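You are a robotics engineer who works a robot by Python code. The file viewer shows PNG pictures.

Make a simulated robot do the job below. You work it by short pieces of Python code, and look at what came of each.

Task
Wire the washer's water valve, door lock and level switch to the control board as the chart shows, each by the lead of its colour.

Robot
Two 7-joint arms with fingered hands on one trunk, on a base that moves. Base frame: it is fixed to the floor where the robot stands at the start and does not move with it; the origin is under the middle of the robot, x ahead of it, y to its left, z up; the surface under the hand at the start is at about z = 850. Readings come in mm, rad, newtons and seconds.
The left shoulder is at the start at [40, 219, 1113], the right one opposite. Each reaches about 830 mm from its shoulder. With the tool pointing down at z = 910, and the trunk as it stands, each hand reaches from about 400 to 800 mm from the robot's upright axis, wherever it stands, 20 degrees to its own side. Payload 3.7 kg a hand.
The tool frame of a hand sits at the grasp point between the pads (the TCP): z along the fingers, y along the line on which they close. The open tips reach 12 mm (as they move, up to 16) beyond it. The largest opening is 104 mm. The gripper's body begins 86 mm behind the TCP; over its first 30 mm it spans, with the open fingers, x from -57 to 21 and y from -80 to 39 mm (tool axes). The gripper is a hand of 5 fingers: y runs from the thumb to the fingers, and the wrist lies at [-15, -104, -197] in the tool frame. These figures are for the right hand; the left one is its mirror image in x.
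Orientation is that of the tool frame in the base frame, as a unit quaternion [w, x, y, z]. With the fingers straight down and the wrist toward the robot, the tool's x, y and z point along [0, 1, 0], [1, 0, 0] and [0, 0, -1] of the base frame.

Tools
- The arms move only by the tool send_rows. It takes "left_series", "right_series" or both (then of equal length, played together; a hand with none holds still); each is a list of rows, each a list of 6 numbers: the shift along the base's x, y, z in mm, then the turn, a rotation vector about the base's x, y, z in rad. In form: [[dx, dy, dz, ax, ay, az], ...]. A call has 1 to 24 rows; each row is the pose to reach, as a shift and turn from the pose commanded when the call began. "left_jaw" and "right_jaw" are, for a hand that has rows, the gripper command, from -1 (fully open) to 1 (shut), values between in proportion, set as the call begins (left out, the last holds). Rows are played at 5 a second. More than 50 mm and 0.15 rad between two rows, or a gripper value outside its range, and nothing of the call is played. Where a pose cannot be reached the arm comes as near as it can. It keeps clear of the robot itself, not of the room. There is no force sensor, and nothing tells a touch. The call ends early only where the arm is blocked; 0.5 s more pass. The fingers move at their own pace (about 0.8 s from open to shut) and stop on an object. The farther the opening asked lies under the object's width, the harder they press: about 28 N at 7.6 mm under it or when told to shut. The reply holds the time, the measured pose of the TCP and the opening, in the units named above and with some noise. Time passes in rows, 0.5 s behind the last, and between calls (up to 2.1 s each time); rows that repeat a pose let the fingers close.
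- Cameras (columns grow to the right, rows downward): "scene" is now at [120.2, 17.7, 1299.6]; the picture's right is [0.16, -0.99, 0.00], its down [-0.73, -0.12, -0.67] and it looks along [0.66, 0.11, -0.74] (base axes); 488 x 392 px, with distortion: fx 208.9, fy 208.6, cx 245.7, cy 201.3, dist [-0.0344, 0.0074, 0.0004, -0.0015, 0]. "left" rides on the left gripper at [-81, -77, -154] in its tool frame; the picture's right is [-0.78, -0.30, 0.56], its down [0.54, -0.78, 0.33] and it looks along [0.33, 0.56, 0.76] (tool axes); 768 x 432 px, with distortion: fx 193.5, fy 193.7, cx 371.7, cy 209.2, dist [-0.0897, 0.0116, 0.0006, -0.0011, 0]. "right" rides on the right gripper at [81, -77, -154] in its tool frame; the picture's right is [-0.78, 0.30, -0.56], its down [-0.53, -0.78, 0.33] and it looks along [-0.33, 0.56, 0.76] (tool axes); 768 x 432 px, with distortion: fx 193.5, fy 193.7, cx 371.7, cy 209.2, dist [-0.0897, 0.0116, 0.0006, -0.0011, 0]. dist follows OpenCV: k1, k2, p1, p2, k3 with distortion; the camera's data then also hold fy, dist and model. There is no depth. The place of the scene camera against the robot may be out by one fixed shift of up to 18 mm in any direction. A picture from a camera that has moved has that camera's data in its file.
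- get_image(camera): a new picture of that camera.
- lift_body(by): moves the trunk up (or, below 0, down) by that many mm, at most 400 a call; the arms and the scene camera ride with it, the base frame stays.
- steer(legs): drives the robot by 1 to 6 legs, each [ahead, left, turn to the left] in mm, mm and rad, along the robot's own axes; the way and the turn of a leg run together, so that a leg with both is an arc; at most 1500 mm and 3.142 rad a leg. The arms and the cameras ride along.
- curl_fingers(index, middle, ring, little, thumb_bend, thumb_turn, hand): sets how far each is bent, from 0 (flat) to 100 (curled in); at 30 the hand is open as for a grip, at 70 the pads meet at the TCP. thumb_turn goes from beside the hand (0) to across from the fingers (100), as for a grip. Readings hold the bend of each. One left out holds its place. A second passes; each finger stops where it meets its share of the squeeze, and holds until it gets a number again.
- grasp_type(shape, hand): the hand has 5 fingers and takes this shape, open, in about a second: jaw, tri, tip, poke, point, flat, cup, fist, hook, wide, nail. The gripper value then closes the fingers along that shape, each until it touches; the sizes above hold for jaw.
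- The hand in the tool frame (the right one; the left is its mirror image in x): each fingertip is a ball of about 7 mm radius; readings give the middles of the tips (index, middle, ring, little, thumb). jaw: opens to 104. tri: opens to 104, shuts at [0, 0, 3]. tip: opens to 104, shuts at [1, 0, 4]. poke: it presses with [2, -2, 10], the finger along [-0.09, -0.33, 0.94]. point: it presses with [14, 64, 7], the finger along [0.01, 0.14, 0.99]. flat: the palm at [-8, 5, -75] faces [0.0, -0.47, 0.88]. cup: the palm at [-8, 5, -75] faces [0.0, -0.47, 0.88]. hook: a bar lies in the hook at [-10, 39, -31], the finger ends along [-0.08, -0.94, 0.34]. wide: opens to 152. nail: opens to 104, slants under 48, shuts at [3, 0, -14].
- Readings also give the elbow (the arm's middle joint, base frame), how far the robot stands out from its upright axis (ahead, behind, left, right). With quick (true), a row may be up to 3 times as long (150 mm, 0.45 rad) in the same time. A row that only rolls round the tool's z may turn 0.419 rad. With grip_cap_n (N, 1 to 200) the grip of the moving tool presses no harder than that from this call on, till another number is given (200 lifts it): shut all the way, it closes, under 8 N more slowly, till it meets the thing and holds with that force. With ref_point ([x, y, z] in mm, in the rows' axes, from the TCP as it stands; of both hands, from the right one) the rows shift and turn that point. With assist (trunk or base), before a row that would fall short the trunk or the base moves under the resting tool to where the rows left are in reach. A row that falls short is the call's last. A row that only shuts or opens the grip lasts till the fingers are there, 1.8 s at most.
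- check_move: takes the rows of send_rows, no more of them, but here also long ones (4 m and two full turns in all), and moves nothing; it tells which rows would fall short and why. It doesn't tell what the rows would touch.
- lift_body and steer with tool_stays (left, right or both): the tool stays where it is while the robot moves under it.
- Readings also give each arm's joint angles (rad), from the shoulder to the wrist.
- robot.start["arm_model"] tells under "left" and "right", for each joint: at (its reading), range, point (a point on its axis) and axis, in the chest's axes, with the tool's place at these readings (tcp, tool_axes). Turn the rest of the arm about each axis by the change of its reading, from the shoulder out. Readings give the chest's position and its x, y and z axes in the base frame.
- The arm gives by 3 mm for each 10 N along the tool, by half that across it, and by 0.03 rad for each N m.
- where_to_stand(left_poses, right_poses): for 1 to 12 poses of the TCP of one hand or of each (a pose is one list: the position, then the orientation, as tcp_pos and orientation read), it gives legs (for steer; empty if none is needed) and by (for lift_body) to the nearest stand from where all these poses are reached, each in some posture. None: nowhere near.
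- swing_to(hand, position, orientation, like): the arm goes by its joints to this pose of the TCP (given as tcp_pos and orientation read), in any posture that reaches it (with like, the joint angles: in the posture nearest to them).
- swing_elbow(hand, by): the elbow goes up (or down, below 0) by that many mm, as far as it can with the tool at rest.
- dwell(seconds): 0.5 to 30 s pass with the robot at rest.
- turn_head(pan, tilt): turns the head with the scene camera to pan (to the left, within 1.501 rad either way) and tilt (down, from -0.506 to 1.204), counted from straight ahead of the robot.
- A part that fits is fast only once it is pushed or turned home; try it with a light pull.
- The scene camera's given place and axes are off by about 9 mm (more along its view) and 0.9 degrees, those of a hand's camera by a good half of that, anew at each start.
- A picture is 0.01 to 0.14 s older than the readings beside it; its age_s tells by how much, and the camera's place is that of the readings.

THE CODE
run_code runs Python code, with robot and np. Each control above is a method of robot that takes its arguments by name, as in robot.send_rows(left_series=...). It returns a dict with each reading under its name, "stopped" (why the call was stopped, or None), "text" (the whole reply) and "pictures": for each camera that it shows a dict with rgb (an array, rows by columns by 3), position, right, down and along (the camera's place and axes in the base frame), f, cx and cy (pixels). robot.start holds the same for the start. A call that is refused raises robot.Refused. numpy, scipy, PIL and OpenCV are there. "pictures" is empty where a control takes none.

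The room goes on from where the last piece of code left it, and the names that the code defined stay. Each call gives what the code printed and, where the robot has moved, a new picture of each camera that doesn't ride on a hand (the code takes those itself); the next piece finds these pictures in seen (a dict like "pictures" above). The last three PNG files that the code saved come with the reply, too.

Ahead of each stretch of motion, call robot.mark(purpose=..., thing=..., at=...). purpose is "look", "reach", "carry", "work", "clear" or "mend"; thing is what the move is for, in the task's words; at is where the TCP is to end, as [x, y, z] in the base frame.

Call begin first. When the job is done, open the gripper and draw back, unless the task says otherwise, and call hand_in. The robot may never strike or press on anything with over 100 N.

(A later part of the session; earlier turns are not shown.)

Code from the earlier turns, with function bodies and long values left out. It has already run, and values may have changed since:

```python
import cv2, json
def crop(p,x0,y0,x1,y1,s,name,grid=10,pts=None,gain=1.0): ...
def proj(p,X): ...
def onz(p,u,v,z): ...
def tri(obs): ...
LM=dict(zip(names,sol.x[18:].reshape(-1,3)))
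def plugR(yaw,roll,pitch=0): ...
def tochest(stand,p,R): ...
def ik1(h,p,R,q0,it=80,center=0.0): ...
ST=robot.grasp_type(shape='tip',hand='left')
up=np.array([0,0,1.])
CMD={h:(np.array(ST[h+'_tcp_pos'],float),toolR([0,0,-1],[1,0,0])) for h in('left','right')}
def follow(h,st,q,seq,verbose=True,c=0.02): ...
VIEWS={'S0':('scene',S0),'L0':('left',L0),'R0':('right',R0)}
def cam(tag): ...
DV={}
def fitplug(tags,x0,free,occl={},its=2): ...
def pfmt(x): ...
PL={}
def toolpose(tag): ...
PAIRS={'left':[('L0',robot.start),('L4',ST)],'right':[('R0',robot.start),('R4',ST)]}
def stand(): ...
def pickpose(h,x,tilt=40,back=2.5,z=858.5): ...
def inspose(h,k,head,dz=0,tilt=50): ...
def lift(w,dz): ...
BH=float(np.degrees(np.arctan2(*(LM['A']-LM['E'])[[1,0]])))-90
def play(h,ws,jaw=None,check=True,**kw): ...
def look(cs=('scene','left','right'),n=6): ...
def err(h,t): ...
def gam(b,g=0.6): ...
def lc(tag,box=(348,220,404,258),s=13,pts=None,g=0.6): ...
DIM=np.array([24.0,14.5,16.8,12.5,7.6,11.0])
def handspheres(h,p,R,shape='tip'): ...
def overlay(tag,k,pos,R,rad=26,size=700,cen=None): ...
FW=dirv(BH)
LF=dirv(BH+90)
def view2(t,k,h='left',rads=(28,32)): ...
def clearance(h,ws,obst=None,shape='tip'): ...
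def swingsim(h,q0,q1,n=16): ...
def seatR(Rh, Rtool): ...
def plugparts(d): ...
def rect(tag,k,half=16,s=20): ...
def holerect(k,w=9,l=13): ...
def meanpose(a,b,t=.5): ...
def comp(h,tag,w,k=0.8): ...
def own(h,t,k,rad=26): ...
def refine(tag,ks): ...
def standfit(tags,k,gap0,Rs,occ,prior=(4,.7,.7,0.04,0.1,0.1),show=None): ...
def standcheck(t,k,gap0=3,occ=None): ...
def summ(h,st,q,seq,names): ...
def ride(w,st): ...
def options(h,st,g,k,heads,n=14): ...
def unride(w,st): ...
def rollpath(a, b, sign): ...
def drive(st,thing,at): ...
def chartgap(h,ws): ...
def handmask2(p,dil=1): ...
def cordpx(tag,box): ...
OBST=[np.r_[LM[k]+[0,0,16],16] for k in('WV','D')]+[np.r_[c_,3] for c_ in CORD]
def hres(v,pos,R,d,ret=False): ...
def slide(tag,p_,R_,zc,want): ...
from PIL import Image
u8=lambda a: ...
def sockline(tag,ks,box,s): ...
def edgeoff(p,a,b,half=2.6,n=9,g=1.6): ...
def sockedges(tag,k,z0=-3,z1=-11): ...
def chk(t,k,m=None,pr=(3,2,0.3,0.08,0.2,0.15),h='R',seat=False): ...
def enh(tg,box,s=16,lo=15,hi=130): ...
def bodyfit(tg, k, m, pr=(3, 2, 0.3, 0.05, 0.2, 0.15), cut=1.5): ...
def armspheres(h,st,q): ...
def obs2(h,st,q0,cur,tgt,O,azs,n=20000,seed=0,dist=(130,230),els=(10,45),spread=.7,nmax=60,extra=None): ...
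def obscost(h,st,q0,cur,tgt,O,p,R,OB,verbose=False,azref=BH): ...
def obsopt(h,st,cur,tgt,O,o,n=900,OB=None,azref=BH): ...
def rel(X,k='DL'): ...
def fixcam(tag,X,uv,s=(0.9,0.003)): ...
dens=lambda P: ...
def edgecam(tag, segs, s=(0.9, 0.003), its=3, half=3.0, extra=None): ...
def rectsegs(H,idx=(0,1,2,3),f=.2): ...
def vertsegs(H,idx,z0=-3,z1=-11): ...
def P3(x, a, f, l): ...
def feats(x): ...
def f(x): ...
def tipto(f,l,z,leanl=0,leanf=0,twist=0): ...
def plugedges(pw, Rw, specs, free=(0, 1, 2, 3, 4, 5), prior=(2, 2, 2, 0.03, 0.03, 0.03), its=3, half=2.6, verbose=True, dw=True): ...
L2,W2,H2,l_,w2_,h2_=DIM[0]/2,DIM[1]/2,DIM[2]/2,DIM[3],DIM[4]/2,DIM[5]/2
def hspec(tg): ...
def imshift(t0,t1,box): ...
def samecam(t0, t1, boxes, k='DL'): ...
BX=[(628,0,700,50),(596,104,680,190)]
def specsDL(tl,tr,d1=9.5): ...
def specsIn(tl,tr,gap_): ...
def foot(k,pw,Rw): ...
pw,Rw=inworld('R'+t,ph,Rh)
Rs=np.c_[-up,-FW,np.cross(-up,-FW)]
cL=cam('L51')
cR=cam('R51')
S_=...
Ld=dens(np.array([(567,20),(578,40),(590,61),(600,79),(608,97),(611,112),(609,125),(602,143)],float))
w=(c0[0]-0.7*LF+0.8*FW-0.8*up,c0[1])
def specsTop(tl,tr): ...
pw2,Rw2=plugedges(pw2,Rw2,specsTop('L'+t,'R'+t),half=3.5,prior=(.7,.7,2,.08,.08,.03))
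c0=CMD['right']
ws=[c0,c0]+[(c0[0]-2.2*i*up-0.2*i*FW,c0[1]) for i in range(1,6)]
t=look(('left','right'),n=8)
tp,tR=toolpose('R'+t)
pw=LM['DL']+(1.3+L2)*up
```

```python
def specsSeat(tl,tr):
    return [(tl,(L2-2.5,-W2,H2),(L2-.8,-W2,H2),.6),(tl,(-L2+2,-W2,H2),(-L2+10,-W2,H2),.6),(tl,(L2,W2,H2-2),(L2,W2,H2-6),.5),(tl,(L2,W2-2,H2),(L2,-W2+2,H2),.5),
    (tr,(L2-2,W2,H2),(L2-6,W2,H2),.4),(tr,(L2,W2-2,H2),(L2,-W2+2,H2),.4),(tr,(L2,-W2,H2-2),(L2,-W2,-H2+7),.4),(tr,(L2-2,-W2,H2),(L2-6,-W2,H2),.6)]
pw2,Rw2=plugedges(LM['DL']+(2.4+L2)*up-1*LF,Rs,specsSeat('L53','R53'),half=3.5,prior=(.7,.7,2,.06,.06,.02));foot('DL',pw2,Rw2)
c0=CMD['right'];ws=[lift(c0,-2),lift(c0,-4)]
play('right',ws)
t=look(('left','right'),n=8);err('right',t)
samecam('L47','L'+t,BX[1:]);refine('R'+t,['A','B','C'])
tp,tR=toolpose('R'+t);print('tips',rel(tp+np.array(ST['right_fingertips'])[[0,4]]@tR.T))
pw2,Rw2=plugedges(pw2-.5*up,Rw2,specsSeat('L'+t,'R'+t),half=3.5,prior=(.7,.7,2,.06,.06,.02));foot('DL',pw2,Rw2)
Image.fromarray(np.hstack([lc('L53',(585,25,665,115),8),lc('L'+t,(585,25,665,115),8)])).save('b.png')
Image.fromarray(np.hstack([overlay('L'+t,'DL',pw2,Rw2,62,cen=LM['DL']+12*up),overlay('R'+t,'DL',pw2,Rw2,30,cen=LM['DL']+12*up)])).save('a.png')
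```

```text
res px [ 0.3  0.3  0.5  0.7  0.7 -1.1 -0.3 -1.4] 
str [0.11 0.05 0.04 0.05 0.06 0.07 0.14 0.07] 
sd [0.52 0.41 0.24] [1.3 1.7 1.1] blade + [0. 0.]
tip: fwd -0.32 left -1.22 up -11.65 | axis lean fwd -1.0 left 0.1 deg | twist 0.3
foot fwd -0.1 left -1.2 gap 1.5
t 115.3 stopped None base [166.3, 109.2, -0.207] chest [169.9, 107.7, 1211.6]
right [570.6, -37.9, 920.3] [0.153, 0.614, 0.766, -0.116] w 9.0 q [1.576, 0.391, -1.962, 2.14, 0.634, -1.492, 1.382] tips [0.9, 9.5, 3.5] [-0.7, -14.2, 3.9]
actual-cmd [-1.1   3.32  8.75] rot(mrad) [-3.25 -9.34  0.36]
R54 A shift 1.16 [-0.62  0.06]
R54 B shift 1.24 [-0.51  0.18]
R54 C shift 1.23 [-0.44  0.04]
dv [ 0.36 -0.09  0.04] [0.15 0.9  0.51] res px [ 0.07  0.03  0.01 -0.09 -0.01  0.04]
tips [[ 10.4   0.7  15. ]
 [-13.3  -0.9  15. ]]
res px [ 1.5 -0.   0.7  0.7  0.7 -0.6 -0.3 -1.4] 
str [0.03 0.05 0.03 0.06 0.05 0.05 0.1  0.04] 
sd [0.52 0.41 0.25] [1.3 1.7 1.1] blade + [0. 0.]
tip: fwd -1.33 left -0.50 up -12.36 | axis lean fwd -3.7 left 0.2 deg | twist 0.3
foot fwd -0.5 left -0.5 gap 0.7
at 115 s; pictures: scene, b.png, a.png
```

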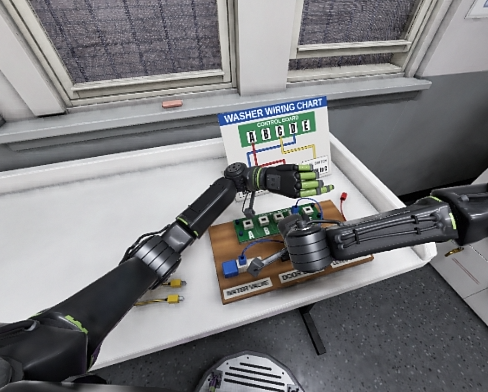

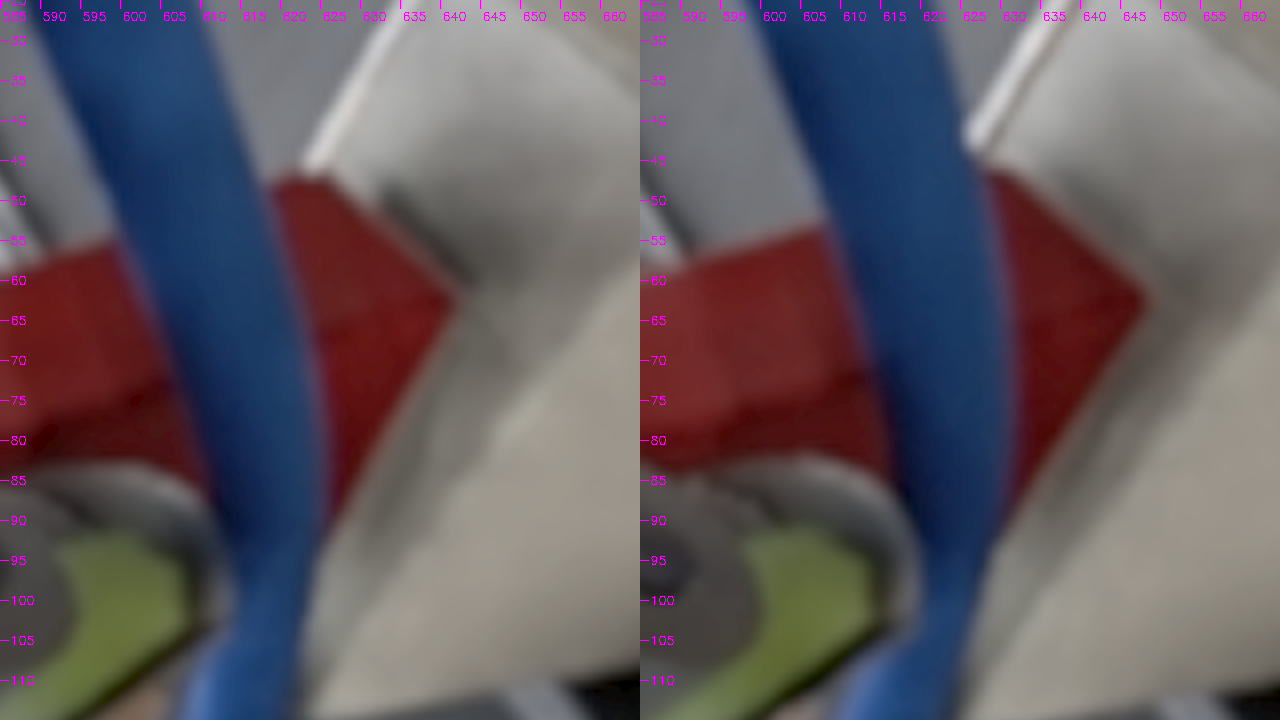

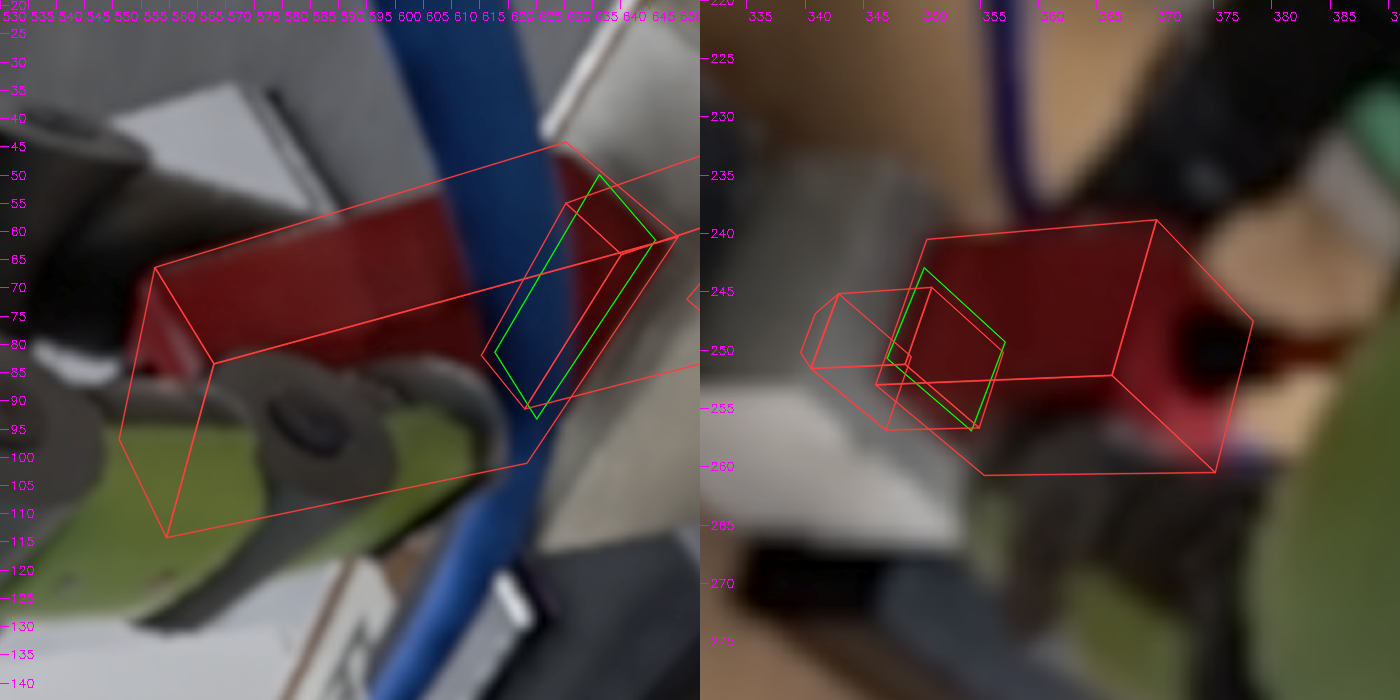

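```python
c0=CMD['right'];ws=[(c0[0]-2.5*up-0.8*FW,c0[1])]
play('right',ws)
t=look(('left','right'),n=8);err('right',t)
samecam('L47','L'+t,BX[1:]);refine('R'+t,['A','B','C'])
pw2,Rw2=plugedges(pw2,Rw2,specsSeat('L'+t,'R'+t),half=3.5,prior=(.7,.7,2,.06,.06,.02));foot('DL',pw2,Rw2)
print([imshift('L47',tg,BX[1]) for tg in ('L53','L54','L'+t)])
Image.fromarray(np.hstack([lc('L54',(585,25,665,115),8),lc('L'+t,(585,25,665,115),8)])).save('b.png')
```

```text
t 115.7 stopped None base [166.3, 109.2, -0.207] chest [169.5, 107.9, 1211.6]
right [569.1, -37.9, 919.7] [0.154, 0.614, 0.766, -0.115] w 9.0 q [1.573, 0.389, -1.962, 2.14, 0.63, -1.492, 1.382] tips [0.9, 9.5, 3.5] [-0.7, -14.2, 3.9]
actual-cmd [-1.11  4.09 11.75] rot(mrad) [ -2.45 -11.11   1.41]
R55 A shift 0.74 [-0.43 -0.54]
R55 B shift 0.44 [-0.21 -0.18]
R55 C shift 0.48 [-0.17 -0.22]
dv [0.19 0.12 0.32] [-0.54  0.45  0.18] res px [ 0.11  0.15 -0.05 -0.12 -0.04 -0.02]
res px [ 1.7  0.2  1.   0.8  0.7 -0.3 -0.4 -1.7] 
str [0.   0.06 0.02 0.05 0.04 0.06 0.11 0.04] 
sd [0.52 0.4  0.26] [1.3 1.7 1.1] blade + [0. 0.]
tip: fwd -2.45 left -0.20 up -12.63 | axis lean fwd -5.4 left 0.2 deg | twist 0.2
foot fwd -1.2 left -0.2 gap 0.4
[(array([0.73, 0.05]), 0.831), (array([1.91, 1.64]), 0.814), (array([1.87, 1.44]), 0.824)]
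at 116 s; pictures: scene, b.png
```

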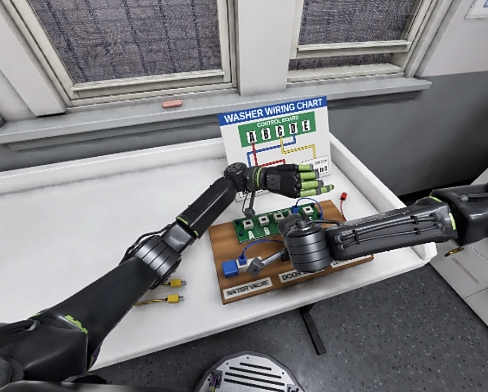

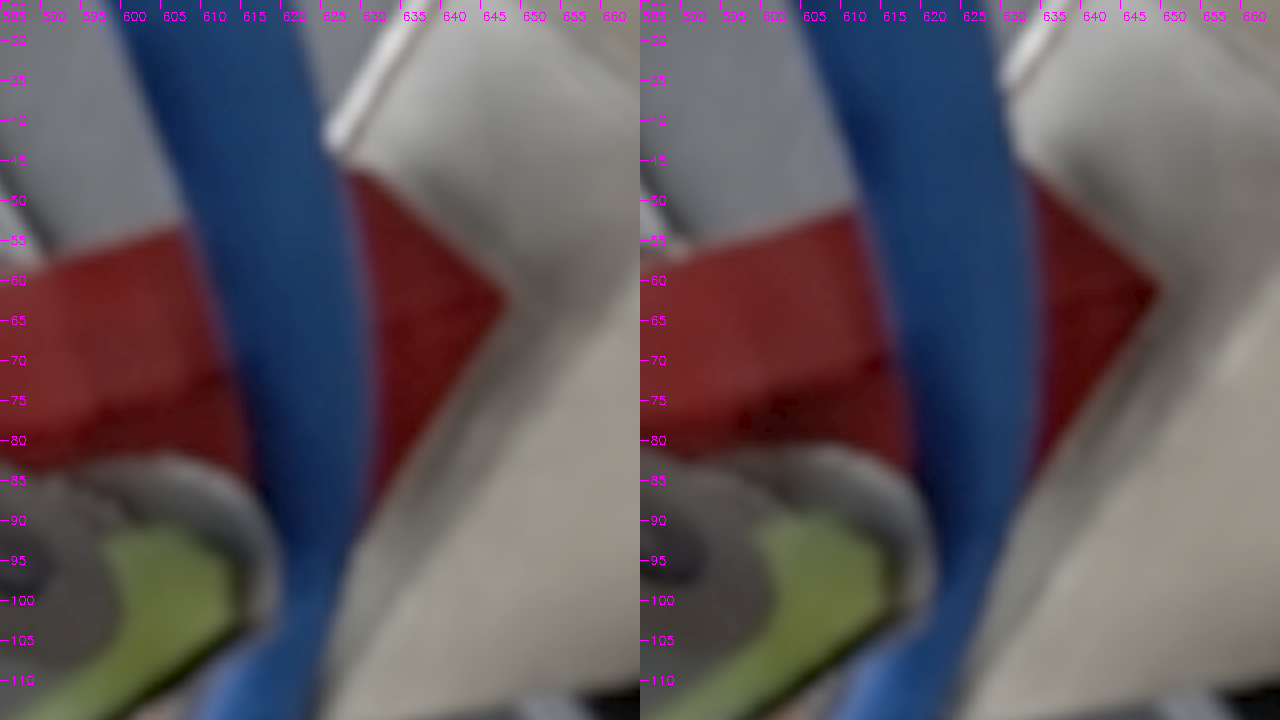

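```python
c0=CMD['right'];ws=[(c0[0]+z*up+min(z,10)*0.13*FW+min(z,10)*0.12*LF,c0[1]) for z in (5,10,12.5,14.5)]
robot.mark(purpose='work',thing='red plug, door lock socket (light pull)',at=[float(v) for v in ws[-1][0]])
play('right',ws)
t=look(('left','right'),n=8);err('right',t)
samecam('L47','L'+t,BX[1:]);refine('R'+t,['A','B','C'])
pw2,Rw2=plugedges(LM['DL']+(1+L2)*up,Rs,specsSeat('L'+t,'R'+t),half=3.5,prior=(.7,.7,2,.06,.06,.02));foot('DL',pw2,Rw2)
print([imshift('L47',tg,BX[1]) for tg in ('L55','L'+t)])
Image.fromarray(np.hstack([lc('L55',(585,25,665,115),8),lc('L'+t,(585,25,665,115),8)])).save('b.png')
```

```text
t 116.8 stopped None base [166.4, 109.2, -0.207] chest [172.9, 108.2, 1212.2]
right [569.8, -37.0, 921.8] [0.149, 0.613, 0.766, -0.12] w 8.6 q [1.58, 0.394, -1.951, 2.147, 0.651, -1.497, 1.372] tips [0.9, 9.5, 3.5] [0.1, -15.1, 3.0]
actual-cmd [-1.57  2.55 -1.84] rot(mrad) [-2.57  3.22  2.66]
R56 A shift 1.26 [-0.81 -0.59]
R56 B shift 1.38 [-0.69 -0.41]
R56 C shift 1.44 [-0.56 -0.42]
dv [0.47 0.25 0.21] [-0.9   1.23  0.51] res px [ 0.06  0.07  0.04 -0.04 -0.02  0.02]
res px [ 0.2  0.5  0.7  0.7  0.7 -0.6 -0.4 -1.5] 
str [0.21 0.05 0.01 0.03 0.05 0.07 0.11 0.08] 
sd [0.52 0.4  0.23] [1.3 1.7 1.1] blade + [0. 0.]
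tip: fwd -0.41 left -0.79 up -12.72 | axis lean fwd 0.3 left 0.0 deg | twist 0.2
foot fwd -0.5 left -0.8 gap 0.4
[(array([1.87, 1.44]), 0.824), (array([ 0.07, -0.99]), 0.831)]
at 117 s; pictures: scene, b.png
```

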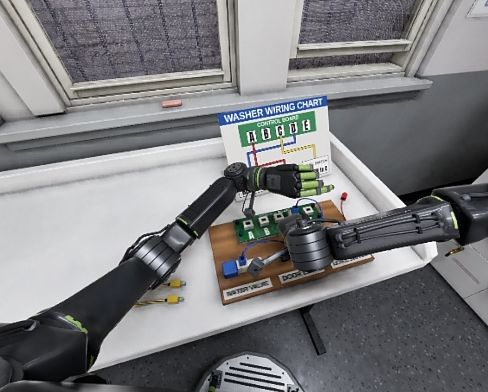

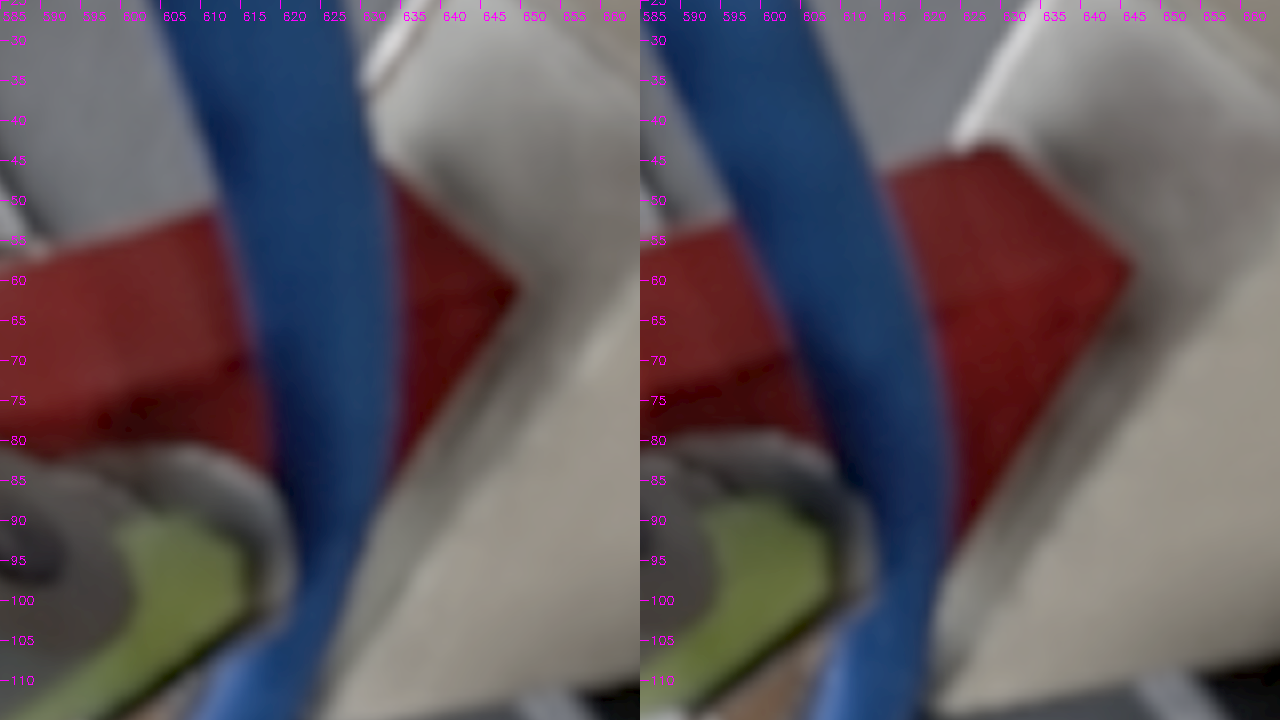

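```python
for tg in ['R42','R47','R48','R49','R50','R51','R56']:
    print(tg,np.round(proj(cam(tg),LM['WV'])[0]),np.round(rel(cam(tg)['position'],'WV')[0]))
print(np.round(proj(cam('L56'),[LM['D'],LM['D']+25*up])),rel(cam('L56')['position'],'D'))
def seatview(tg,k,box,s,gap_=0.4):
    p=cam(tg);b=gam(crop(p,*box,s,None,grid=10),0.7).copy()
    def ln(a,c,col):
        A=(proj(p,np.linspace(a,c,6))-box[:2])*s;cv2.polylines(b,[np.round(A*8).astype(np.int32)],False,col,1,cv2.LINE_AA,3)
    for H,col in ((holerect(k,24,28),(255,255,0)),(holerect(k,DIM[1],DIM[2])+gap_*up,(255,0,0)),(holerect(k,DIM[1],DIM[2])+(gap_+DIM[0])*up,(255,0,0))):
        for i in range(4):ln(H[i],H[(i+1)%4],col)
    return b
Image.fromarray(seatview('L56','D',(540,300,768,432),6)).save('a.png')
u,v=proj(cam('R48'),LM['WV']+10*up)[0].astype(int);Image.fromarray(seatview('R48','WV',(u-70,max(0,v-55),u+70,v+55),8)).save('b.png')
Image.fromarray(seatview('L56','DL',(520,10,690,130),7)).save('c.png')
```

```text
R42 [261.  84.] [-80.  23.  68.]
R47 [287.  57.] [-116.   21.   70.]
R48 [275.  80.] [-81.  24.  63.]
R49 [302.  79.] [-82.  26.  49.]
R50 [320.  84.] [-84.  29.  39.]
R51 [211. 127.] [-74. -17. 144.]
R56 [216. 125.] [-73. -16. 138.]
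[[663. 396.]
 [569. 368.]] [[-15.3 128.6  60.1]]
at 117 s; pictures: a.png, b.png, c.png
```

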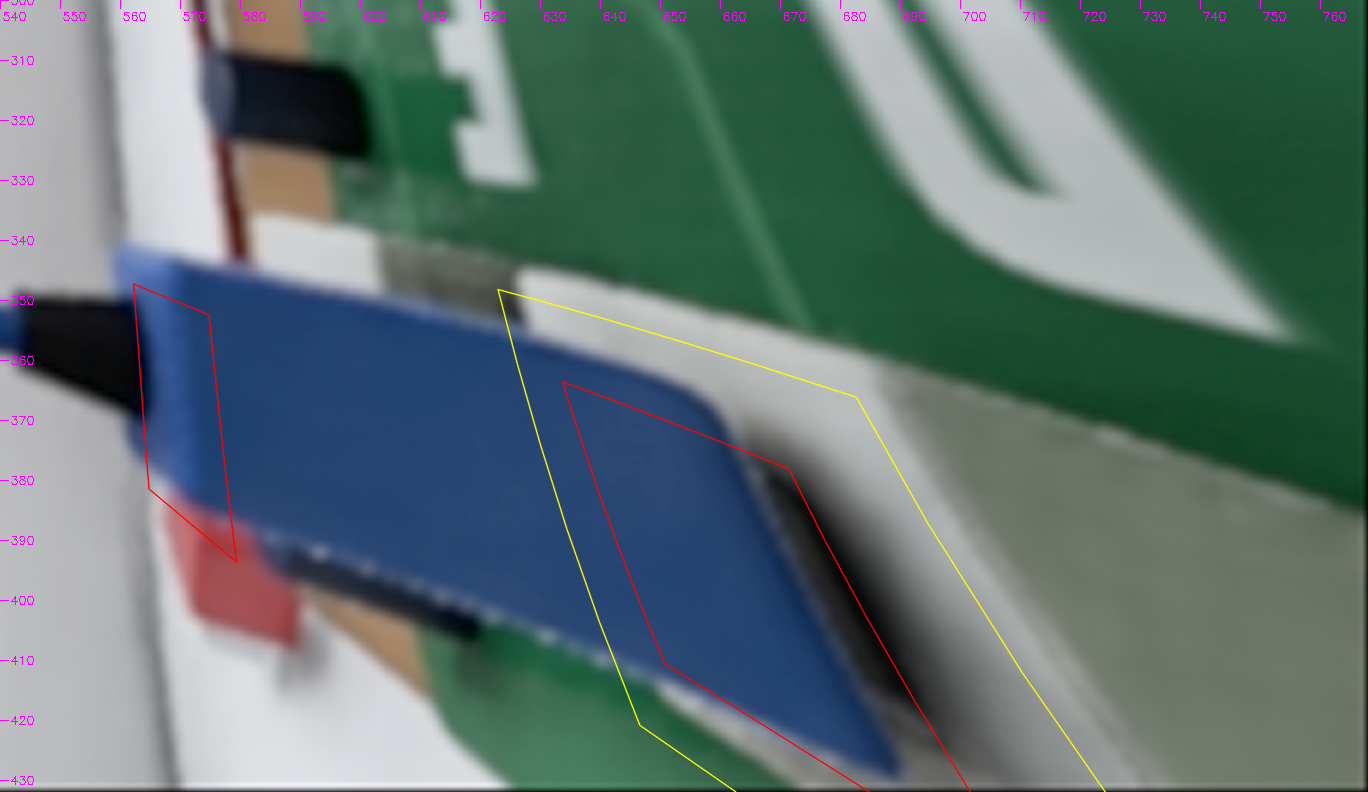

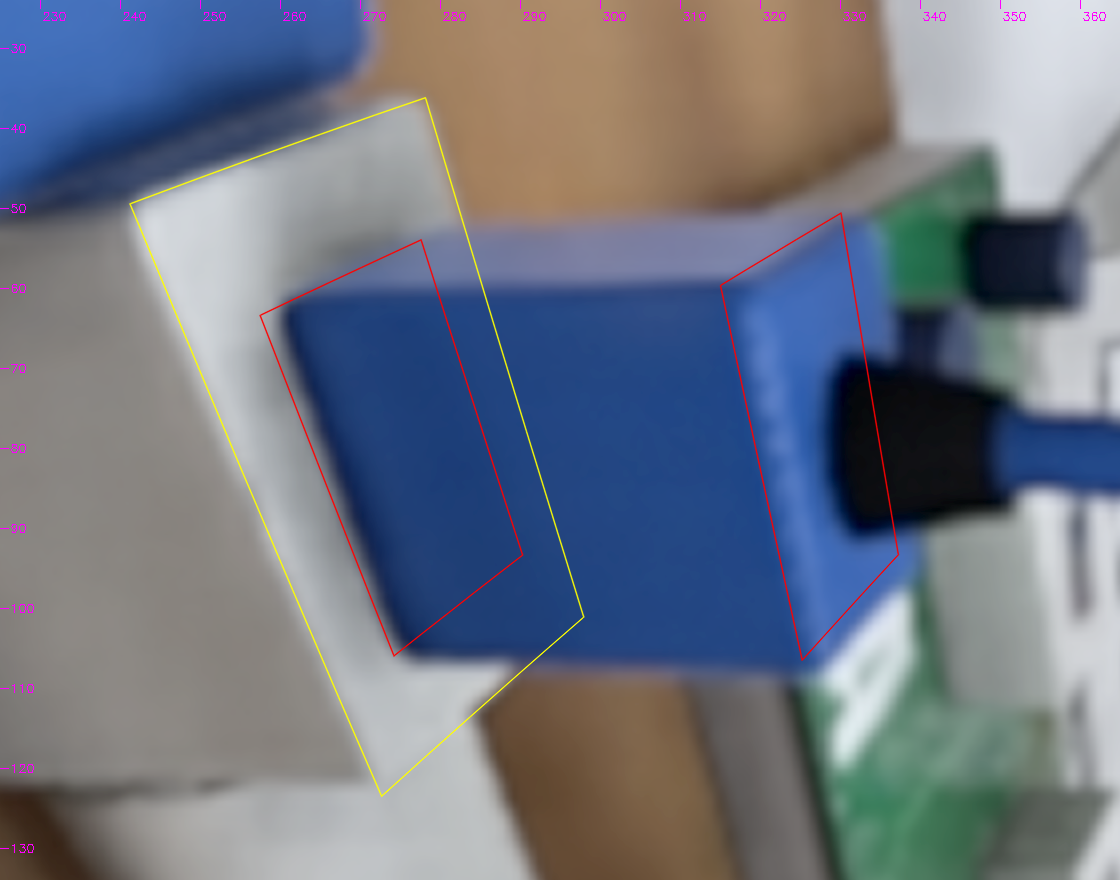

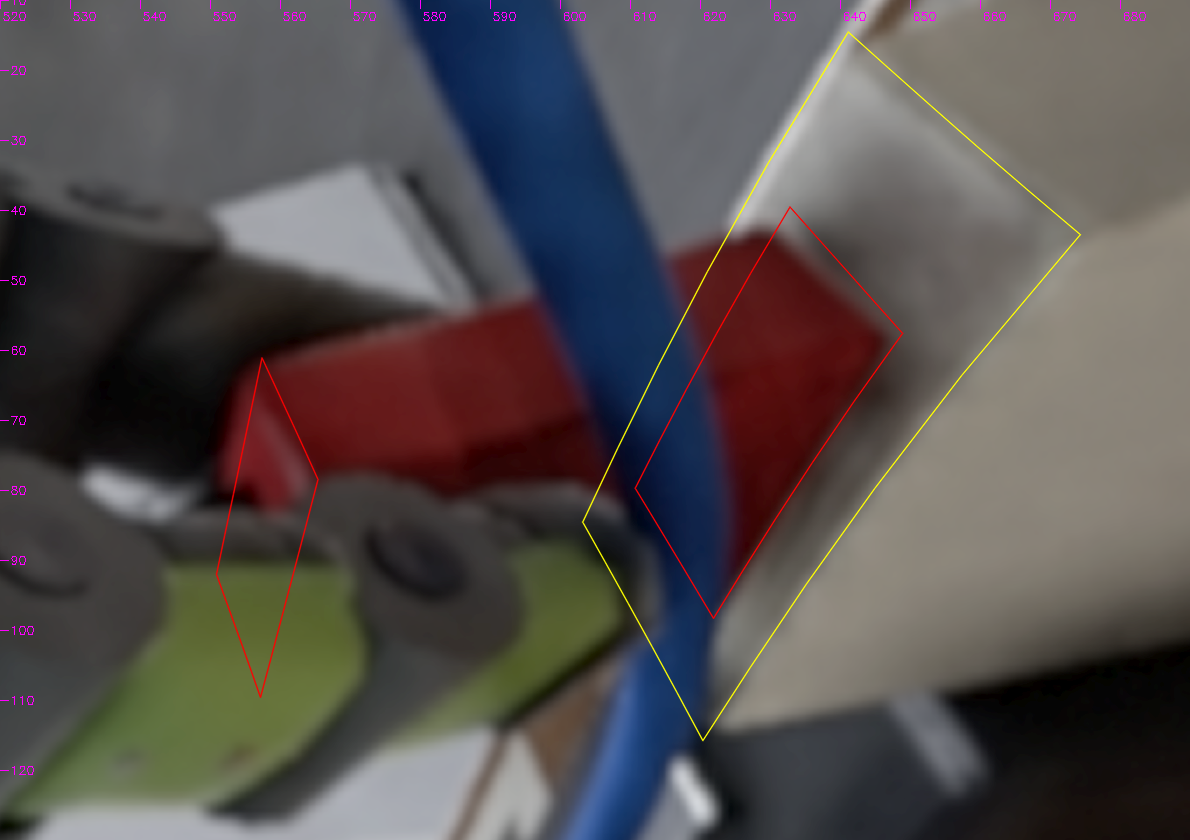

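```python
VIEWS['L56D']=VIEWS['L56'];DV['L56D']=DV['L56'].copy()
H=holerect('D',24,28);HE=holerect('E',24,28);print(np.round(proj(cam('L56D'),H)),np.round(proj(cam('L56D'),HE)))
fixcam('L56D',[H[2],H[3],HE[2],HE[3]],[(626.5,344.5),(686,359),(582,335.5),(602,339)],s=(2,0.01))
edgecam('L56D',rectsegs(H,(2,))+[(H[3]+.1*(H[0]-H[3]),H[3]+.4*(H[0]-H[3])),(H[3]+.4*(H[0]-H[3]),H[3]+.7*(H[0]-H[3])),(H[2]+.03*(H[1]-H[2]),H[2]+.15*(H[1]-H[2])),(HE[3]+.04*(HE[0]-HE[3]),HE[3]+.2*(HE[0]-HE[3]))]+vertsegs(H,(3,),-2,-8)+rectsegs(HE,(2,)),s=(2,.01))
Image.fromarray(np.vstack([seatview('L56D','D',(540,320,768,432),5,g_) for g_ in (1.2,3.0)])).save('a.png')
ims=[]
for tg in ['R47','R48','R42']:
    u,v=proj(cam(tg),LM['D']+10*up)[0].astype(int);ims.append(seatview(tg,'D',(u-22,v-22,u+22,v+22),11,1.2))
Image.fromarray(np.hstack(ims)).save('b.png')
```

```text
[[799. 528.]
 [647. 421.]
 [623. 348.]
 [683. 366.]] [[610. 396.]
 [585. 379.]
 [580. 338.]
 [599. 342.]]
dv [-0.96  1.71  0.42] [ 5.   0.3 -0.1] res [-0.5 -0.5 -0.   0.4  0.3 -0.1  0.2  0.1]
L56D dv [-0.76  0.34  0.04] [6.6 1.3 8.9] res px [-0.1 -0.5  0.4  0.3 -0.2  0.   0.1] str [0.35 0.12 0.05 0.37 0.24 0.11 0.32]
at 117 s; pictures: a.png, b.png
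```

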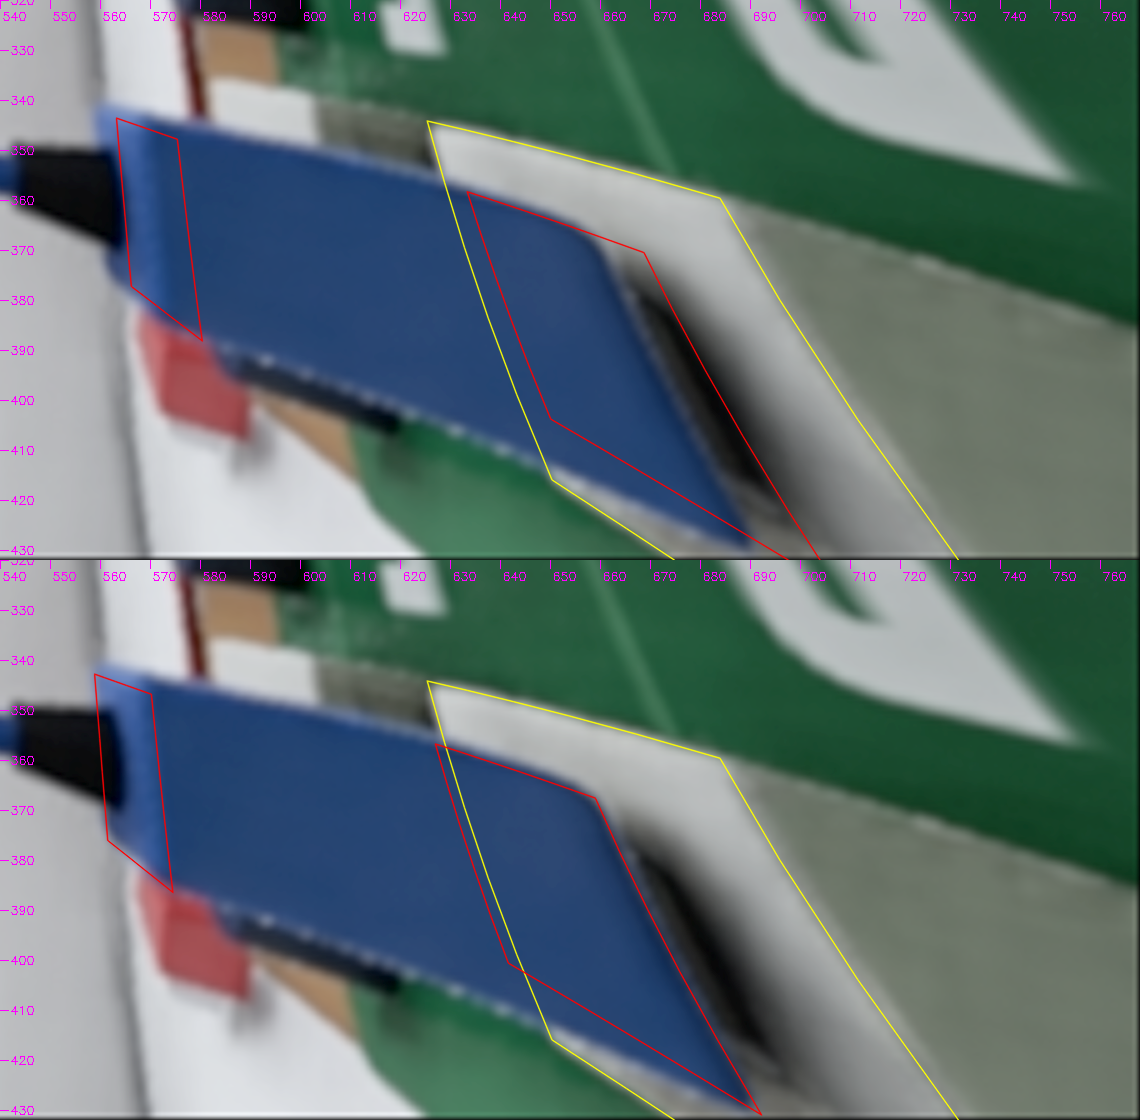

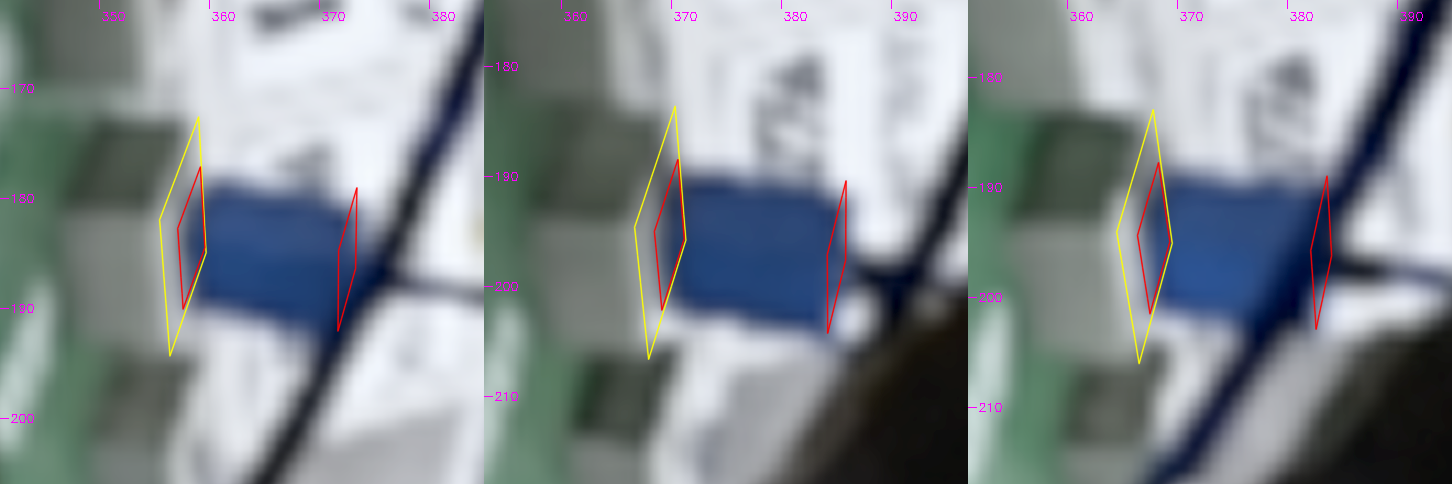

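```python
t=look(('scene',),n=16);print(t)
cS=cam('S'+t)
print(onz(cS,343.7,195.7,860),onz(cS,341,205,852),onz(cS,341.5,214,852))
Image.fromarray(gam(crop(VIEWS['S'+t][1],325,180,365,220,20,None,grid=5),0.8)).save('a.png')
best=[]
for yaw in (-55,-40,-25):
  for roll in (0,90):
    x0=np.r_[onz(cS,343.3,196.3,858.5),np.radians([yaw,roll,0]),DIM];x0[2]=858.4 if roll==0 else 857.2
    x,r_,vs=fitplug(['S'+t],x0,[0,1,3]);print(yaw,roll,pfmt(x)[:70],round(r_,2));best.append((r_,x))
x=min(best,key=lambda b:b[0])[1]
Image.fromarray(np.hstack([overlay('L56D',None,b[1][:3],plugR(*b[1][3:6]),30,cen=b[1][:3]) for b in best[2:4]])).save('b.png')
```

```text
57
[ 799.12 -278.08  860.  ] [ 761.49 -256.67  852.  ] [ 720.58 -243.46  852.  ]
-55 0 pos [ 798.43 -277.58  858.4 ] yaw/roll/pitch [-31.86   0.     0.  ] di 14.78
-55 90 pos [ 798.86 -277.92  857.2 ] yaw/roll/pitch [-33.09  90.     0.  ] di 11.8
-40 0 pos [ 798.48 -277.07  858.4 ] yaw/roll/pitch [-30.81   0.     0.  ] di 14.66
-40 90 pos [ 798.92 -277.85  857.2 ] yaw/roll/pitch [-33.42  90.     0.  ] di 11.78
-25 0 pos [ 798.05 -277.96  858.4 ] yaw/roll/pitch [-32.14   0.     0.  ] di 14.51
-25 90 pos [ 798.75 -277.85  857.2 ] yaw/roll/pitch [-33.04  90.     0.  ] di 11.8
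at 117 s; pictures: a.png, b.png
```

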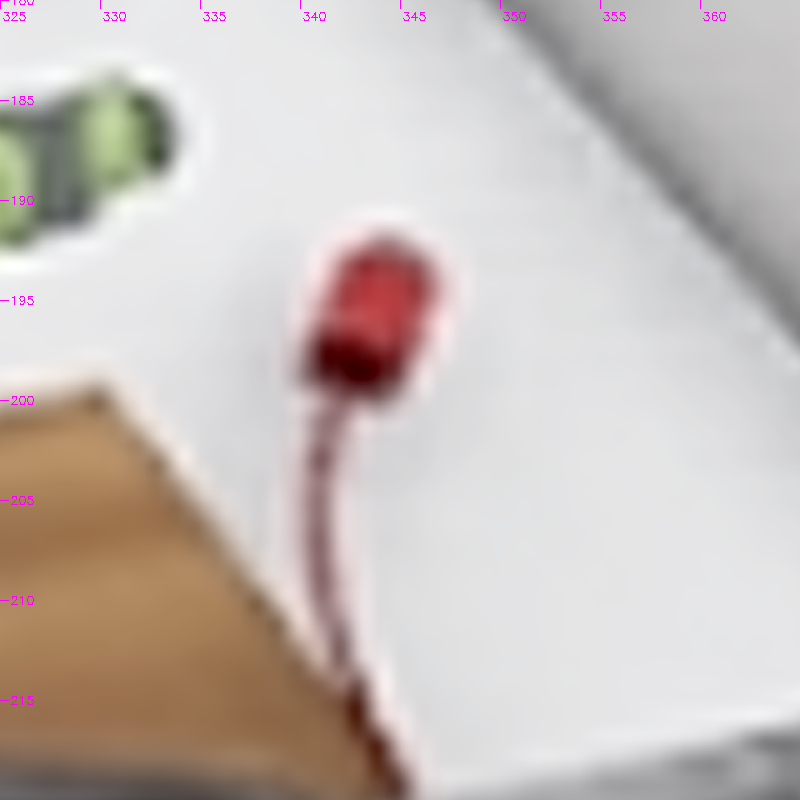

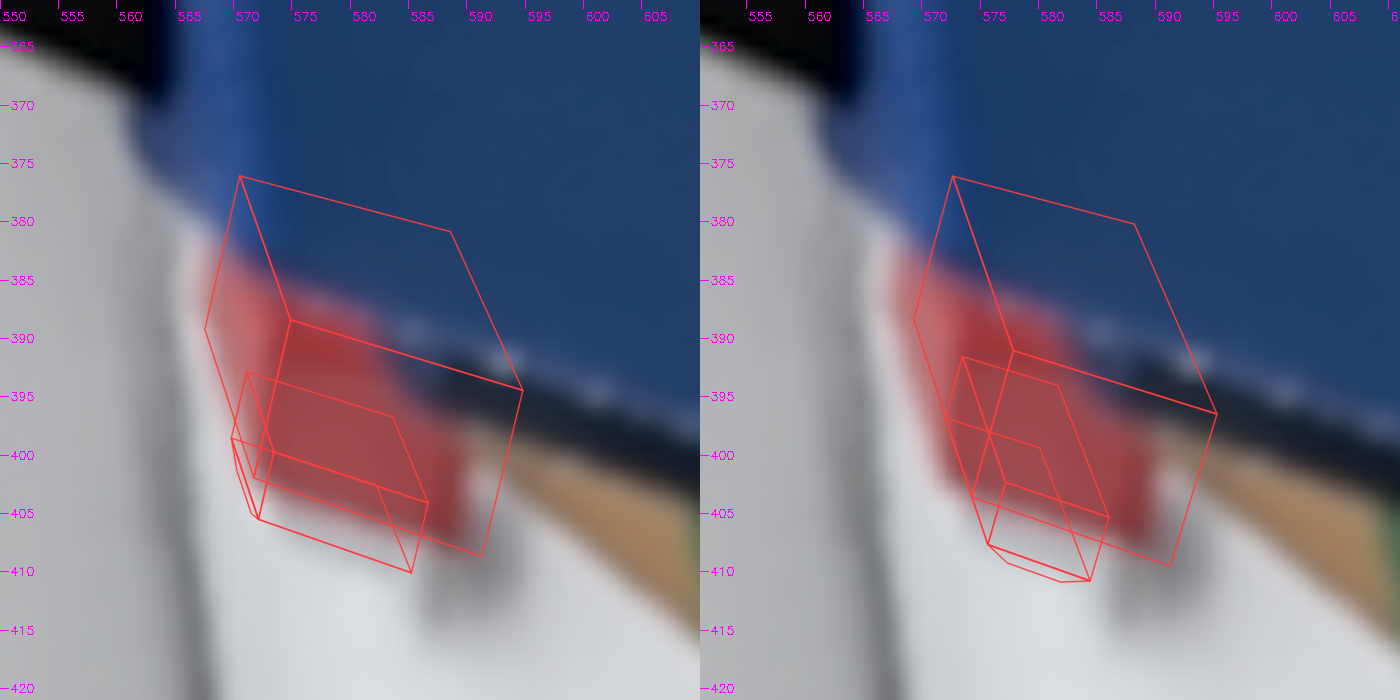

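```python
x=np.r_[798.7,-277.8,857.3,np.radians([-33,90,0]),DIM];PL['r2']=x
g=pickpose('right',x,40,2.5,858.7);print(np.round(g[1],2),np.round(g[0]),clearance('right',[g]))
st=stand();qr=np.array(ST['right_joint angles']);print(st)
for hd in (0,-90,90):
    w=inspose('right','A',hd,0,50);S=handspheres('right',*w);print(hd,'cam',rel(S[20,:3],'A'),'wrist',rel(S[19,:3],'A'),clearance('right',[w],OBST[:7]+[np.r_[LM['DL']+13*up,16]]),chartgap('right',[w]))
for s_ in [st,(200,60,-0.2,1211),(230,20,-0.1,1211),(131,189,-.24,1211)]:
    print(s_)
    for o in options('right',s_,g,'A',(0,-90,90),n=16):print('   ',o)
```

```text
[[ 0.64 -0.54  0.54]
 [-0.42 -0.84 -0.35]
 [ 0.64  0.   -0.77]] [ 794. -276.  860.] [(-16, 8)]
(166.4, 109.2, -0.207, 1212.2)
0 cam [[-171.7  -75.8   54.6]] wrist [[-142.9 -102.8  155.8]] [(4, 9)] [144]
-90 cam [[-75.8 171.7  54.6]] wrist [[-102.8  142.9  155.8]] [(4, 46)] [122]
90 cam [[  75.8 -171.7   54.6]] wrist [[ 102.8 -142.9  155.8]] [(4, 50)] [101]
(166.4, 109.2, -0.207, 1212.2)
(200, 60, -0.2, 1211)
    (np.float64(0.33), 0, [1.3, 0.1, -2.0, 0.8, -2.2, 1.6, -0.0], [0.8, 0.3, -1.2, 1.8, -2.4, 0.8, 2.1])
(230, 20, -0.1, 1211)
    (np.float64(0.28), 0, [1.4, 0.2, -2.1, 1.1, -2.1, 1.7, 0.2], [0.6, 0.3, -1.0, 2.0, -2.6, 0.9, 2.2])
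    (np.float64(0.23), 90, [1.4, 0.2, -2.1, 1.1, -2.1, 1.7, 0.2], [1.4, -0.1, -1.8, 0.6, -0.6, 1.7, 0.0])
    (np.float64(0.1), 0, [1.5, 0.1, -2.3, 1.1, 1.2, -1.6, -2.9], [0.9, 0.4, -1.4, 2.0, 0.5, -0.8, -0.5])
(131, 189, -0.24, 1211)
at 117 s; pictures: none, as the robot has not moved
```

```python
def floorz(X):
    f=(X[:,:2]-LM['WV'][:2])@FW[:2];l=(X[:,:2]-LM['WV'][:2])@LF[:2];r=X[:,3]
    z=np.where(f>-150-r,850.,0);z=np.where((f>-75-r)&(f<170+r)&(l<72+r)&(l>-371-r),866,z)
    z=np.where((f>-35-r)&(f<35+r)&(l<60+r)&(l>-335-r),902,z)
    return np.where((f>75-r)&(f<150+r)&(l<-10+r)&(l>-290-r),902,z)
print(rel(np.array([[684,210,866],[452,160,866],[778,-217,866]]),'WV'),rel(LM['A'],'WV'),rel(LM['E'],'WV'))
print(clearance('right',[g]))
qg=np.array([1.5,0.1,-2.3,1.1,1.2,-1.6,-2.9]);out=[]
wA=inspose('right','A',0,0,50)
for bx in (170,200,230):
  for by in (100,60,20,-20,-60):
    for th in (-.45,-.3,-.15,0,.15):
        if bx*np.cos(np.radians(BH))+by*np.sin(np.radians(BH))>215:continue
        s_=(bx,by,th,1211)
        q,e,m,pts=ik1('right',*tochest(s_,*g),qg,50,.03)
        if e>3 or m<.1:continue
        o=follow('right',s_,q,[g,lift(g,100)]+rollpath(lift(g,100),lift(wA,60),1)[1:]+[wA],False)
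        out.append((round(min([m]+[a[0] if a[1]<3 else -1 for a in o]),2),round(m,2),s_[:3],np.round(q,1).tolist(),np.round(o[-1][2],1).tolist()))
for o in sorted(out,reverse=True)[:14]:print(o)
```

```text
[[ 166.5   67.7  -35.6]
 [ -70.8   69.6  -35.6]
 [ 165.  -369.5  -35.6]] [[120.4 -50.    0. ]] [[ 120.4 -250.3    0.1]]
[(0, 8)]
(np.float64(0.24), np.float64(0.29), (230, -60, 0.15), [1.5, 0.3, -2.2, 1.3, 1.2, -1.7, -2.6], [0.9, 0.4, -1.4, 2.0, 0.3, -0.9, -0.2])
(np.float64(0.22), np.float64(0.24), (200, -60, 0.15), [1.5, 0.3, -2.2, 1.2, 1.2, -1.7, -2.8], [0.9, 0.4, -1.4, 1.9, 0.3, -0.8, -0.3])
(np.float64(0.22), np.float64(0.23), (230, -60, 0), [1.5, 0.1, -2.2, 1.1, 1.2, -1.7, -2.8], [0.9, 0.2, -1.4, 1.9, 0.3, -0.9, -0.3])
(np.float64(0.2), np.float64(0.23), (200, -20, 0.15), [1.5, 0.4, -2.2, 1.2, 1.2, -1.7, -2.8], [0.9, 0.5, -1.3, 2.0, 0.4, -0.8, -0.4])
(np.float64(0.17), np.float64(0.21), (200, 20, 0.15), [1.5, 0.5, -2.2, 1.3, 1.1, -1.6, -2.8], [0.8, 0.6, -1.3, 2.1, 0.4, -0.8, -0.4])
(np.float64(0.13), np.float64(0.18), (200, 60, 0.15), [1.5, 0.6, -2.3, 1.3, 1.1, -1.6, -2.8], [0.8, 0.8, -1.2, 2.1, 0.5, -0.7, -0.5])
(np.float64(0.12), np.float64(0.13), (170, -60, 0.15), [1.5, 0.2, -2.3, 1.0, 1.3, -1.6, -2.9], [0.9, 0.4, -1.3, 1.8, 0.4, -0.8, -0.4])
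(np.float64(0.11), np.float64(0.13), (170, -20, 0.15), [1.5, 0.3, -2.3, 1.0, 1.2, -1.6, -2.9], [0.9, 0.5, -1.3, 1.9, 0.5, -0.8, -0.5])
(np.float64(0.11), np.float64(0.12), (200, -60, 0), [1.5, 0.0, -2.3, 0.9, 1.3, -1.6, -2.9], [1.0, 0.2, -1.4, 1.8, 0.4, -0.8, -0.4])
(np.float64(0.1), np.float64(0.12), (200, -20, 0), [1.5, 0.1, -2.3, 1.0, 1.2, -1.6, -2.9], [0.9, 0.4, -1.4, 1.9, 0.5, -0.8, -0.5])
(np.float64(0.09), np.float64(0.13), (170, 20, 0.15), [1.5, 0.4, -2.3, 1.1, 1.2, -1.5, -2.9], [0.9, 0.6, -1.3, 2.0, 0.5, -0.7, -0.5])
(np.float64(0.09), np.float64(0.1), (200, 20, 0), [1.5, 0.2, -2.2, 1.1, 1.2, -1.6, -2.9], [0.9, 0.5, -1.3, 1.9, 0.5, -0.7, -0.5])
(np.float64(0.06), np.float64(0.1), (170, 60, 0.15), [1.5, 0.5, -2.4, 1.1, 1.2, -1.5, -2.9], [0.8, 0.8, -1.2, 2.0, 0.6, -0.7, -0.6])
at 117 s; pictures: none, as the robot has not moved
```

```python
print(sorted(set(tuple(np.round(s['robot x, y, heading'],2).tolist()) for tg,s in PAIRS['right'])))
cS=cam('S47')
Image.fromarray(gam(crop(VIEWS['S47'][1],150,270,450,392,4,None,grid=20),0.7)).save('a.png')
print([np.round(onz(cS,u,v,20)) for u,v in [(305,312),(321,352)]])
for k in ('y1','y2'):print(k,pfmt(PL[k])[:70])
for s_ in [(215,-45,.15,1211),(210,-20,.15,1211),(205,0,.2,1211)]:
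    print(s_)
    for k in ('y1','y2'):
        gy=pickpose('left',PL[k],40,2.5,859.5)
        for sk in ('C','LS'):
            print('  ',k,sk,options('left',s_,gy,sk,(-90,90),n=10)[:2])
```

```text
[(0.9, 2.3, -0.0), (130.6, 189.5, -0.24), (130.7, 189.5, -0.24), (166.3, 109.2, -0.21), (166.4, 109.2, -0.21), (166.5, 109.0, -0.21)]
[array([ 624., -266.,   20.]), array([ 417., -307.,   20.])]
y1 pos [508.06 285.16 858.6 ] yaw/roll/pitch [-90.34   0.     0.  ] dims 
y2 pos [468.09 285.82 858.6 ] yaw/roll/pitch [-91.71   0.     0.  ] dims 
(215, -45, 0.15, 1211)
   y1 C [(np.float64(0.37), -90, [0.3, 1.5, -1.0, 1.9, -0.4, 0.3, 2.3], [1.3, 0.3, -1.6, 1.0, -0.7, 1.5, 0.3]), (np.float64(0.29), -90, [-0.4, 0.8, 0.3, 1.9, 1.6, -0.9, -0.0], [1.1, 0.2, -1.1, 1.0, 2.0, -1.6, -2.7])]
   y1 LS [(np.float64(0.34), -90, [0.3, 1.5, -1.0, 1.9, -0.4, 0.3, 2.3], [1.2, 0.1, -1.5, 1.3, -0.9, 1.1, 0.7]), (np.float64(0.34), -90, [-0.4, 0.8, 0.3, 1.9, 1.6, -0.9, -0.0], [1.0, 0.0, -1.3, 1.3, 1.9, -1.3, -2.4])]
   y2 C [(np.float64(0.29), -90, [-0.5, 0.7, 0.4, 2.0, 1.6, -1.1, -0.1], [1.1, 0.2, -1.1, 1.0, 2.0, -1.6, -2.7])]
   y2 LS [(np.float64(0.27), -90, [-0.5, 0.7, 0.4, 2.0, 1.6, -1.1, -0.1], [1.0, 0.0, -1.3, 1.3, 1.9, -1.3, -2.4])]
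(210, -20, 0.15, 1211)
   y1 C [(np.float64(0.29), -90, [-0.5, 0.9, 0.2, 2.0, 1.6, -0.8, 0.0], [1.1, 0.2, -1.1, 0.9, 2.0, -1.6, -2.7])]
   y1 LS [(np.float64(0.29), -90, [-0.5, 0.9, 0.2, 2.0, 1.6, -0.8, 0.0], [1.0, -0.0, -1.3, 1.2, 1.9, -1.2, -2.4])]
   y2 C [(np.float64(0.24), -90, [-0.6, 0.7, 0.4, 2.1, 1.5, -1.0, -0.1], [1.1, 0.2, -1.1, 0.9, 2.0, -1.6, -2.7])]
   y2 LS [(np.float64(0.22), -90, [-0.6, 0.7, 0.4, 2.1, 1.5, -1.0, -0.1], [1.0, -0.0, -1.3, 1.2, 1.9, -1.2, -2.4])]
(205, 0, 0.2, 1211)
   y1 C [(np.float64(0.24), -90, [-0.1, 1.3, -0.5, 2.0, 1.7, -0.4, 0.1], [1.1, 0.0, -1.1, 0.8, 2.0, -1.6, -2.8])]
   y1 LS [(np.float64(0.22), -90, [-0.1, 1.3, -0.5, 2.0, 1.7, -0.4, 0.1], [1.1, -0.2, -1.4, 1.0, 2.0, -1.2, -2.5])]
   y2 C [(np.float64(0.22), -90, [-0.5, 1.0, 0.1, 2.1, 1.5, -0.8, 0.1], [1.1, 0.0, -1.1, 0.8, 2.0, -1.6, -2.8])]
   y2 LS [(np.float64(0.21), -90, [-0.5, 1.0, 0.1, 2.1, 1.5, -0.8, 0.1], [1.1, -0.2, -1.4, 1.0, 2.0, -1.2, -2.5])]
at 117 s; pictures: a.png
```

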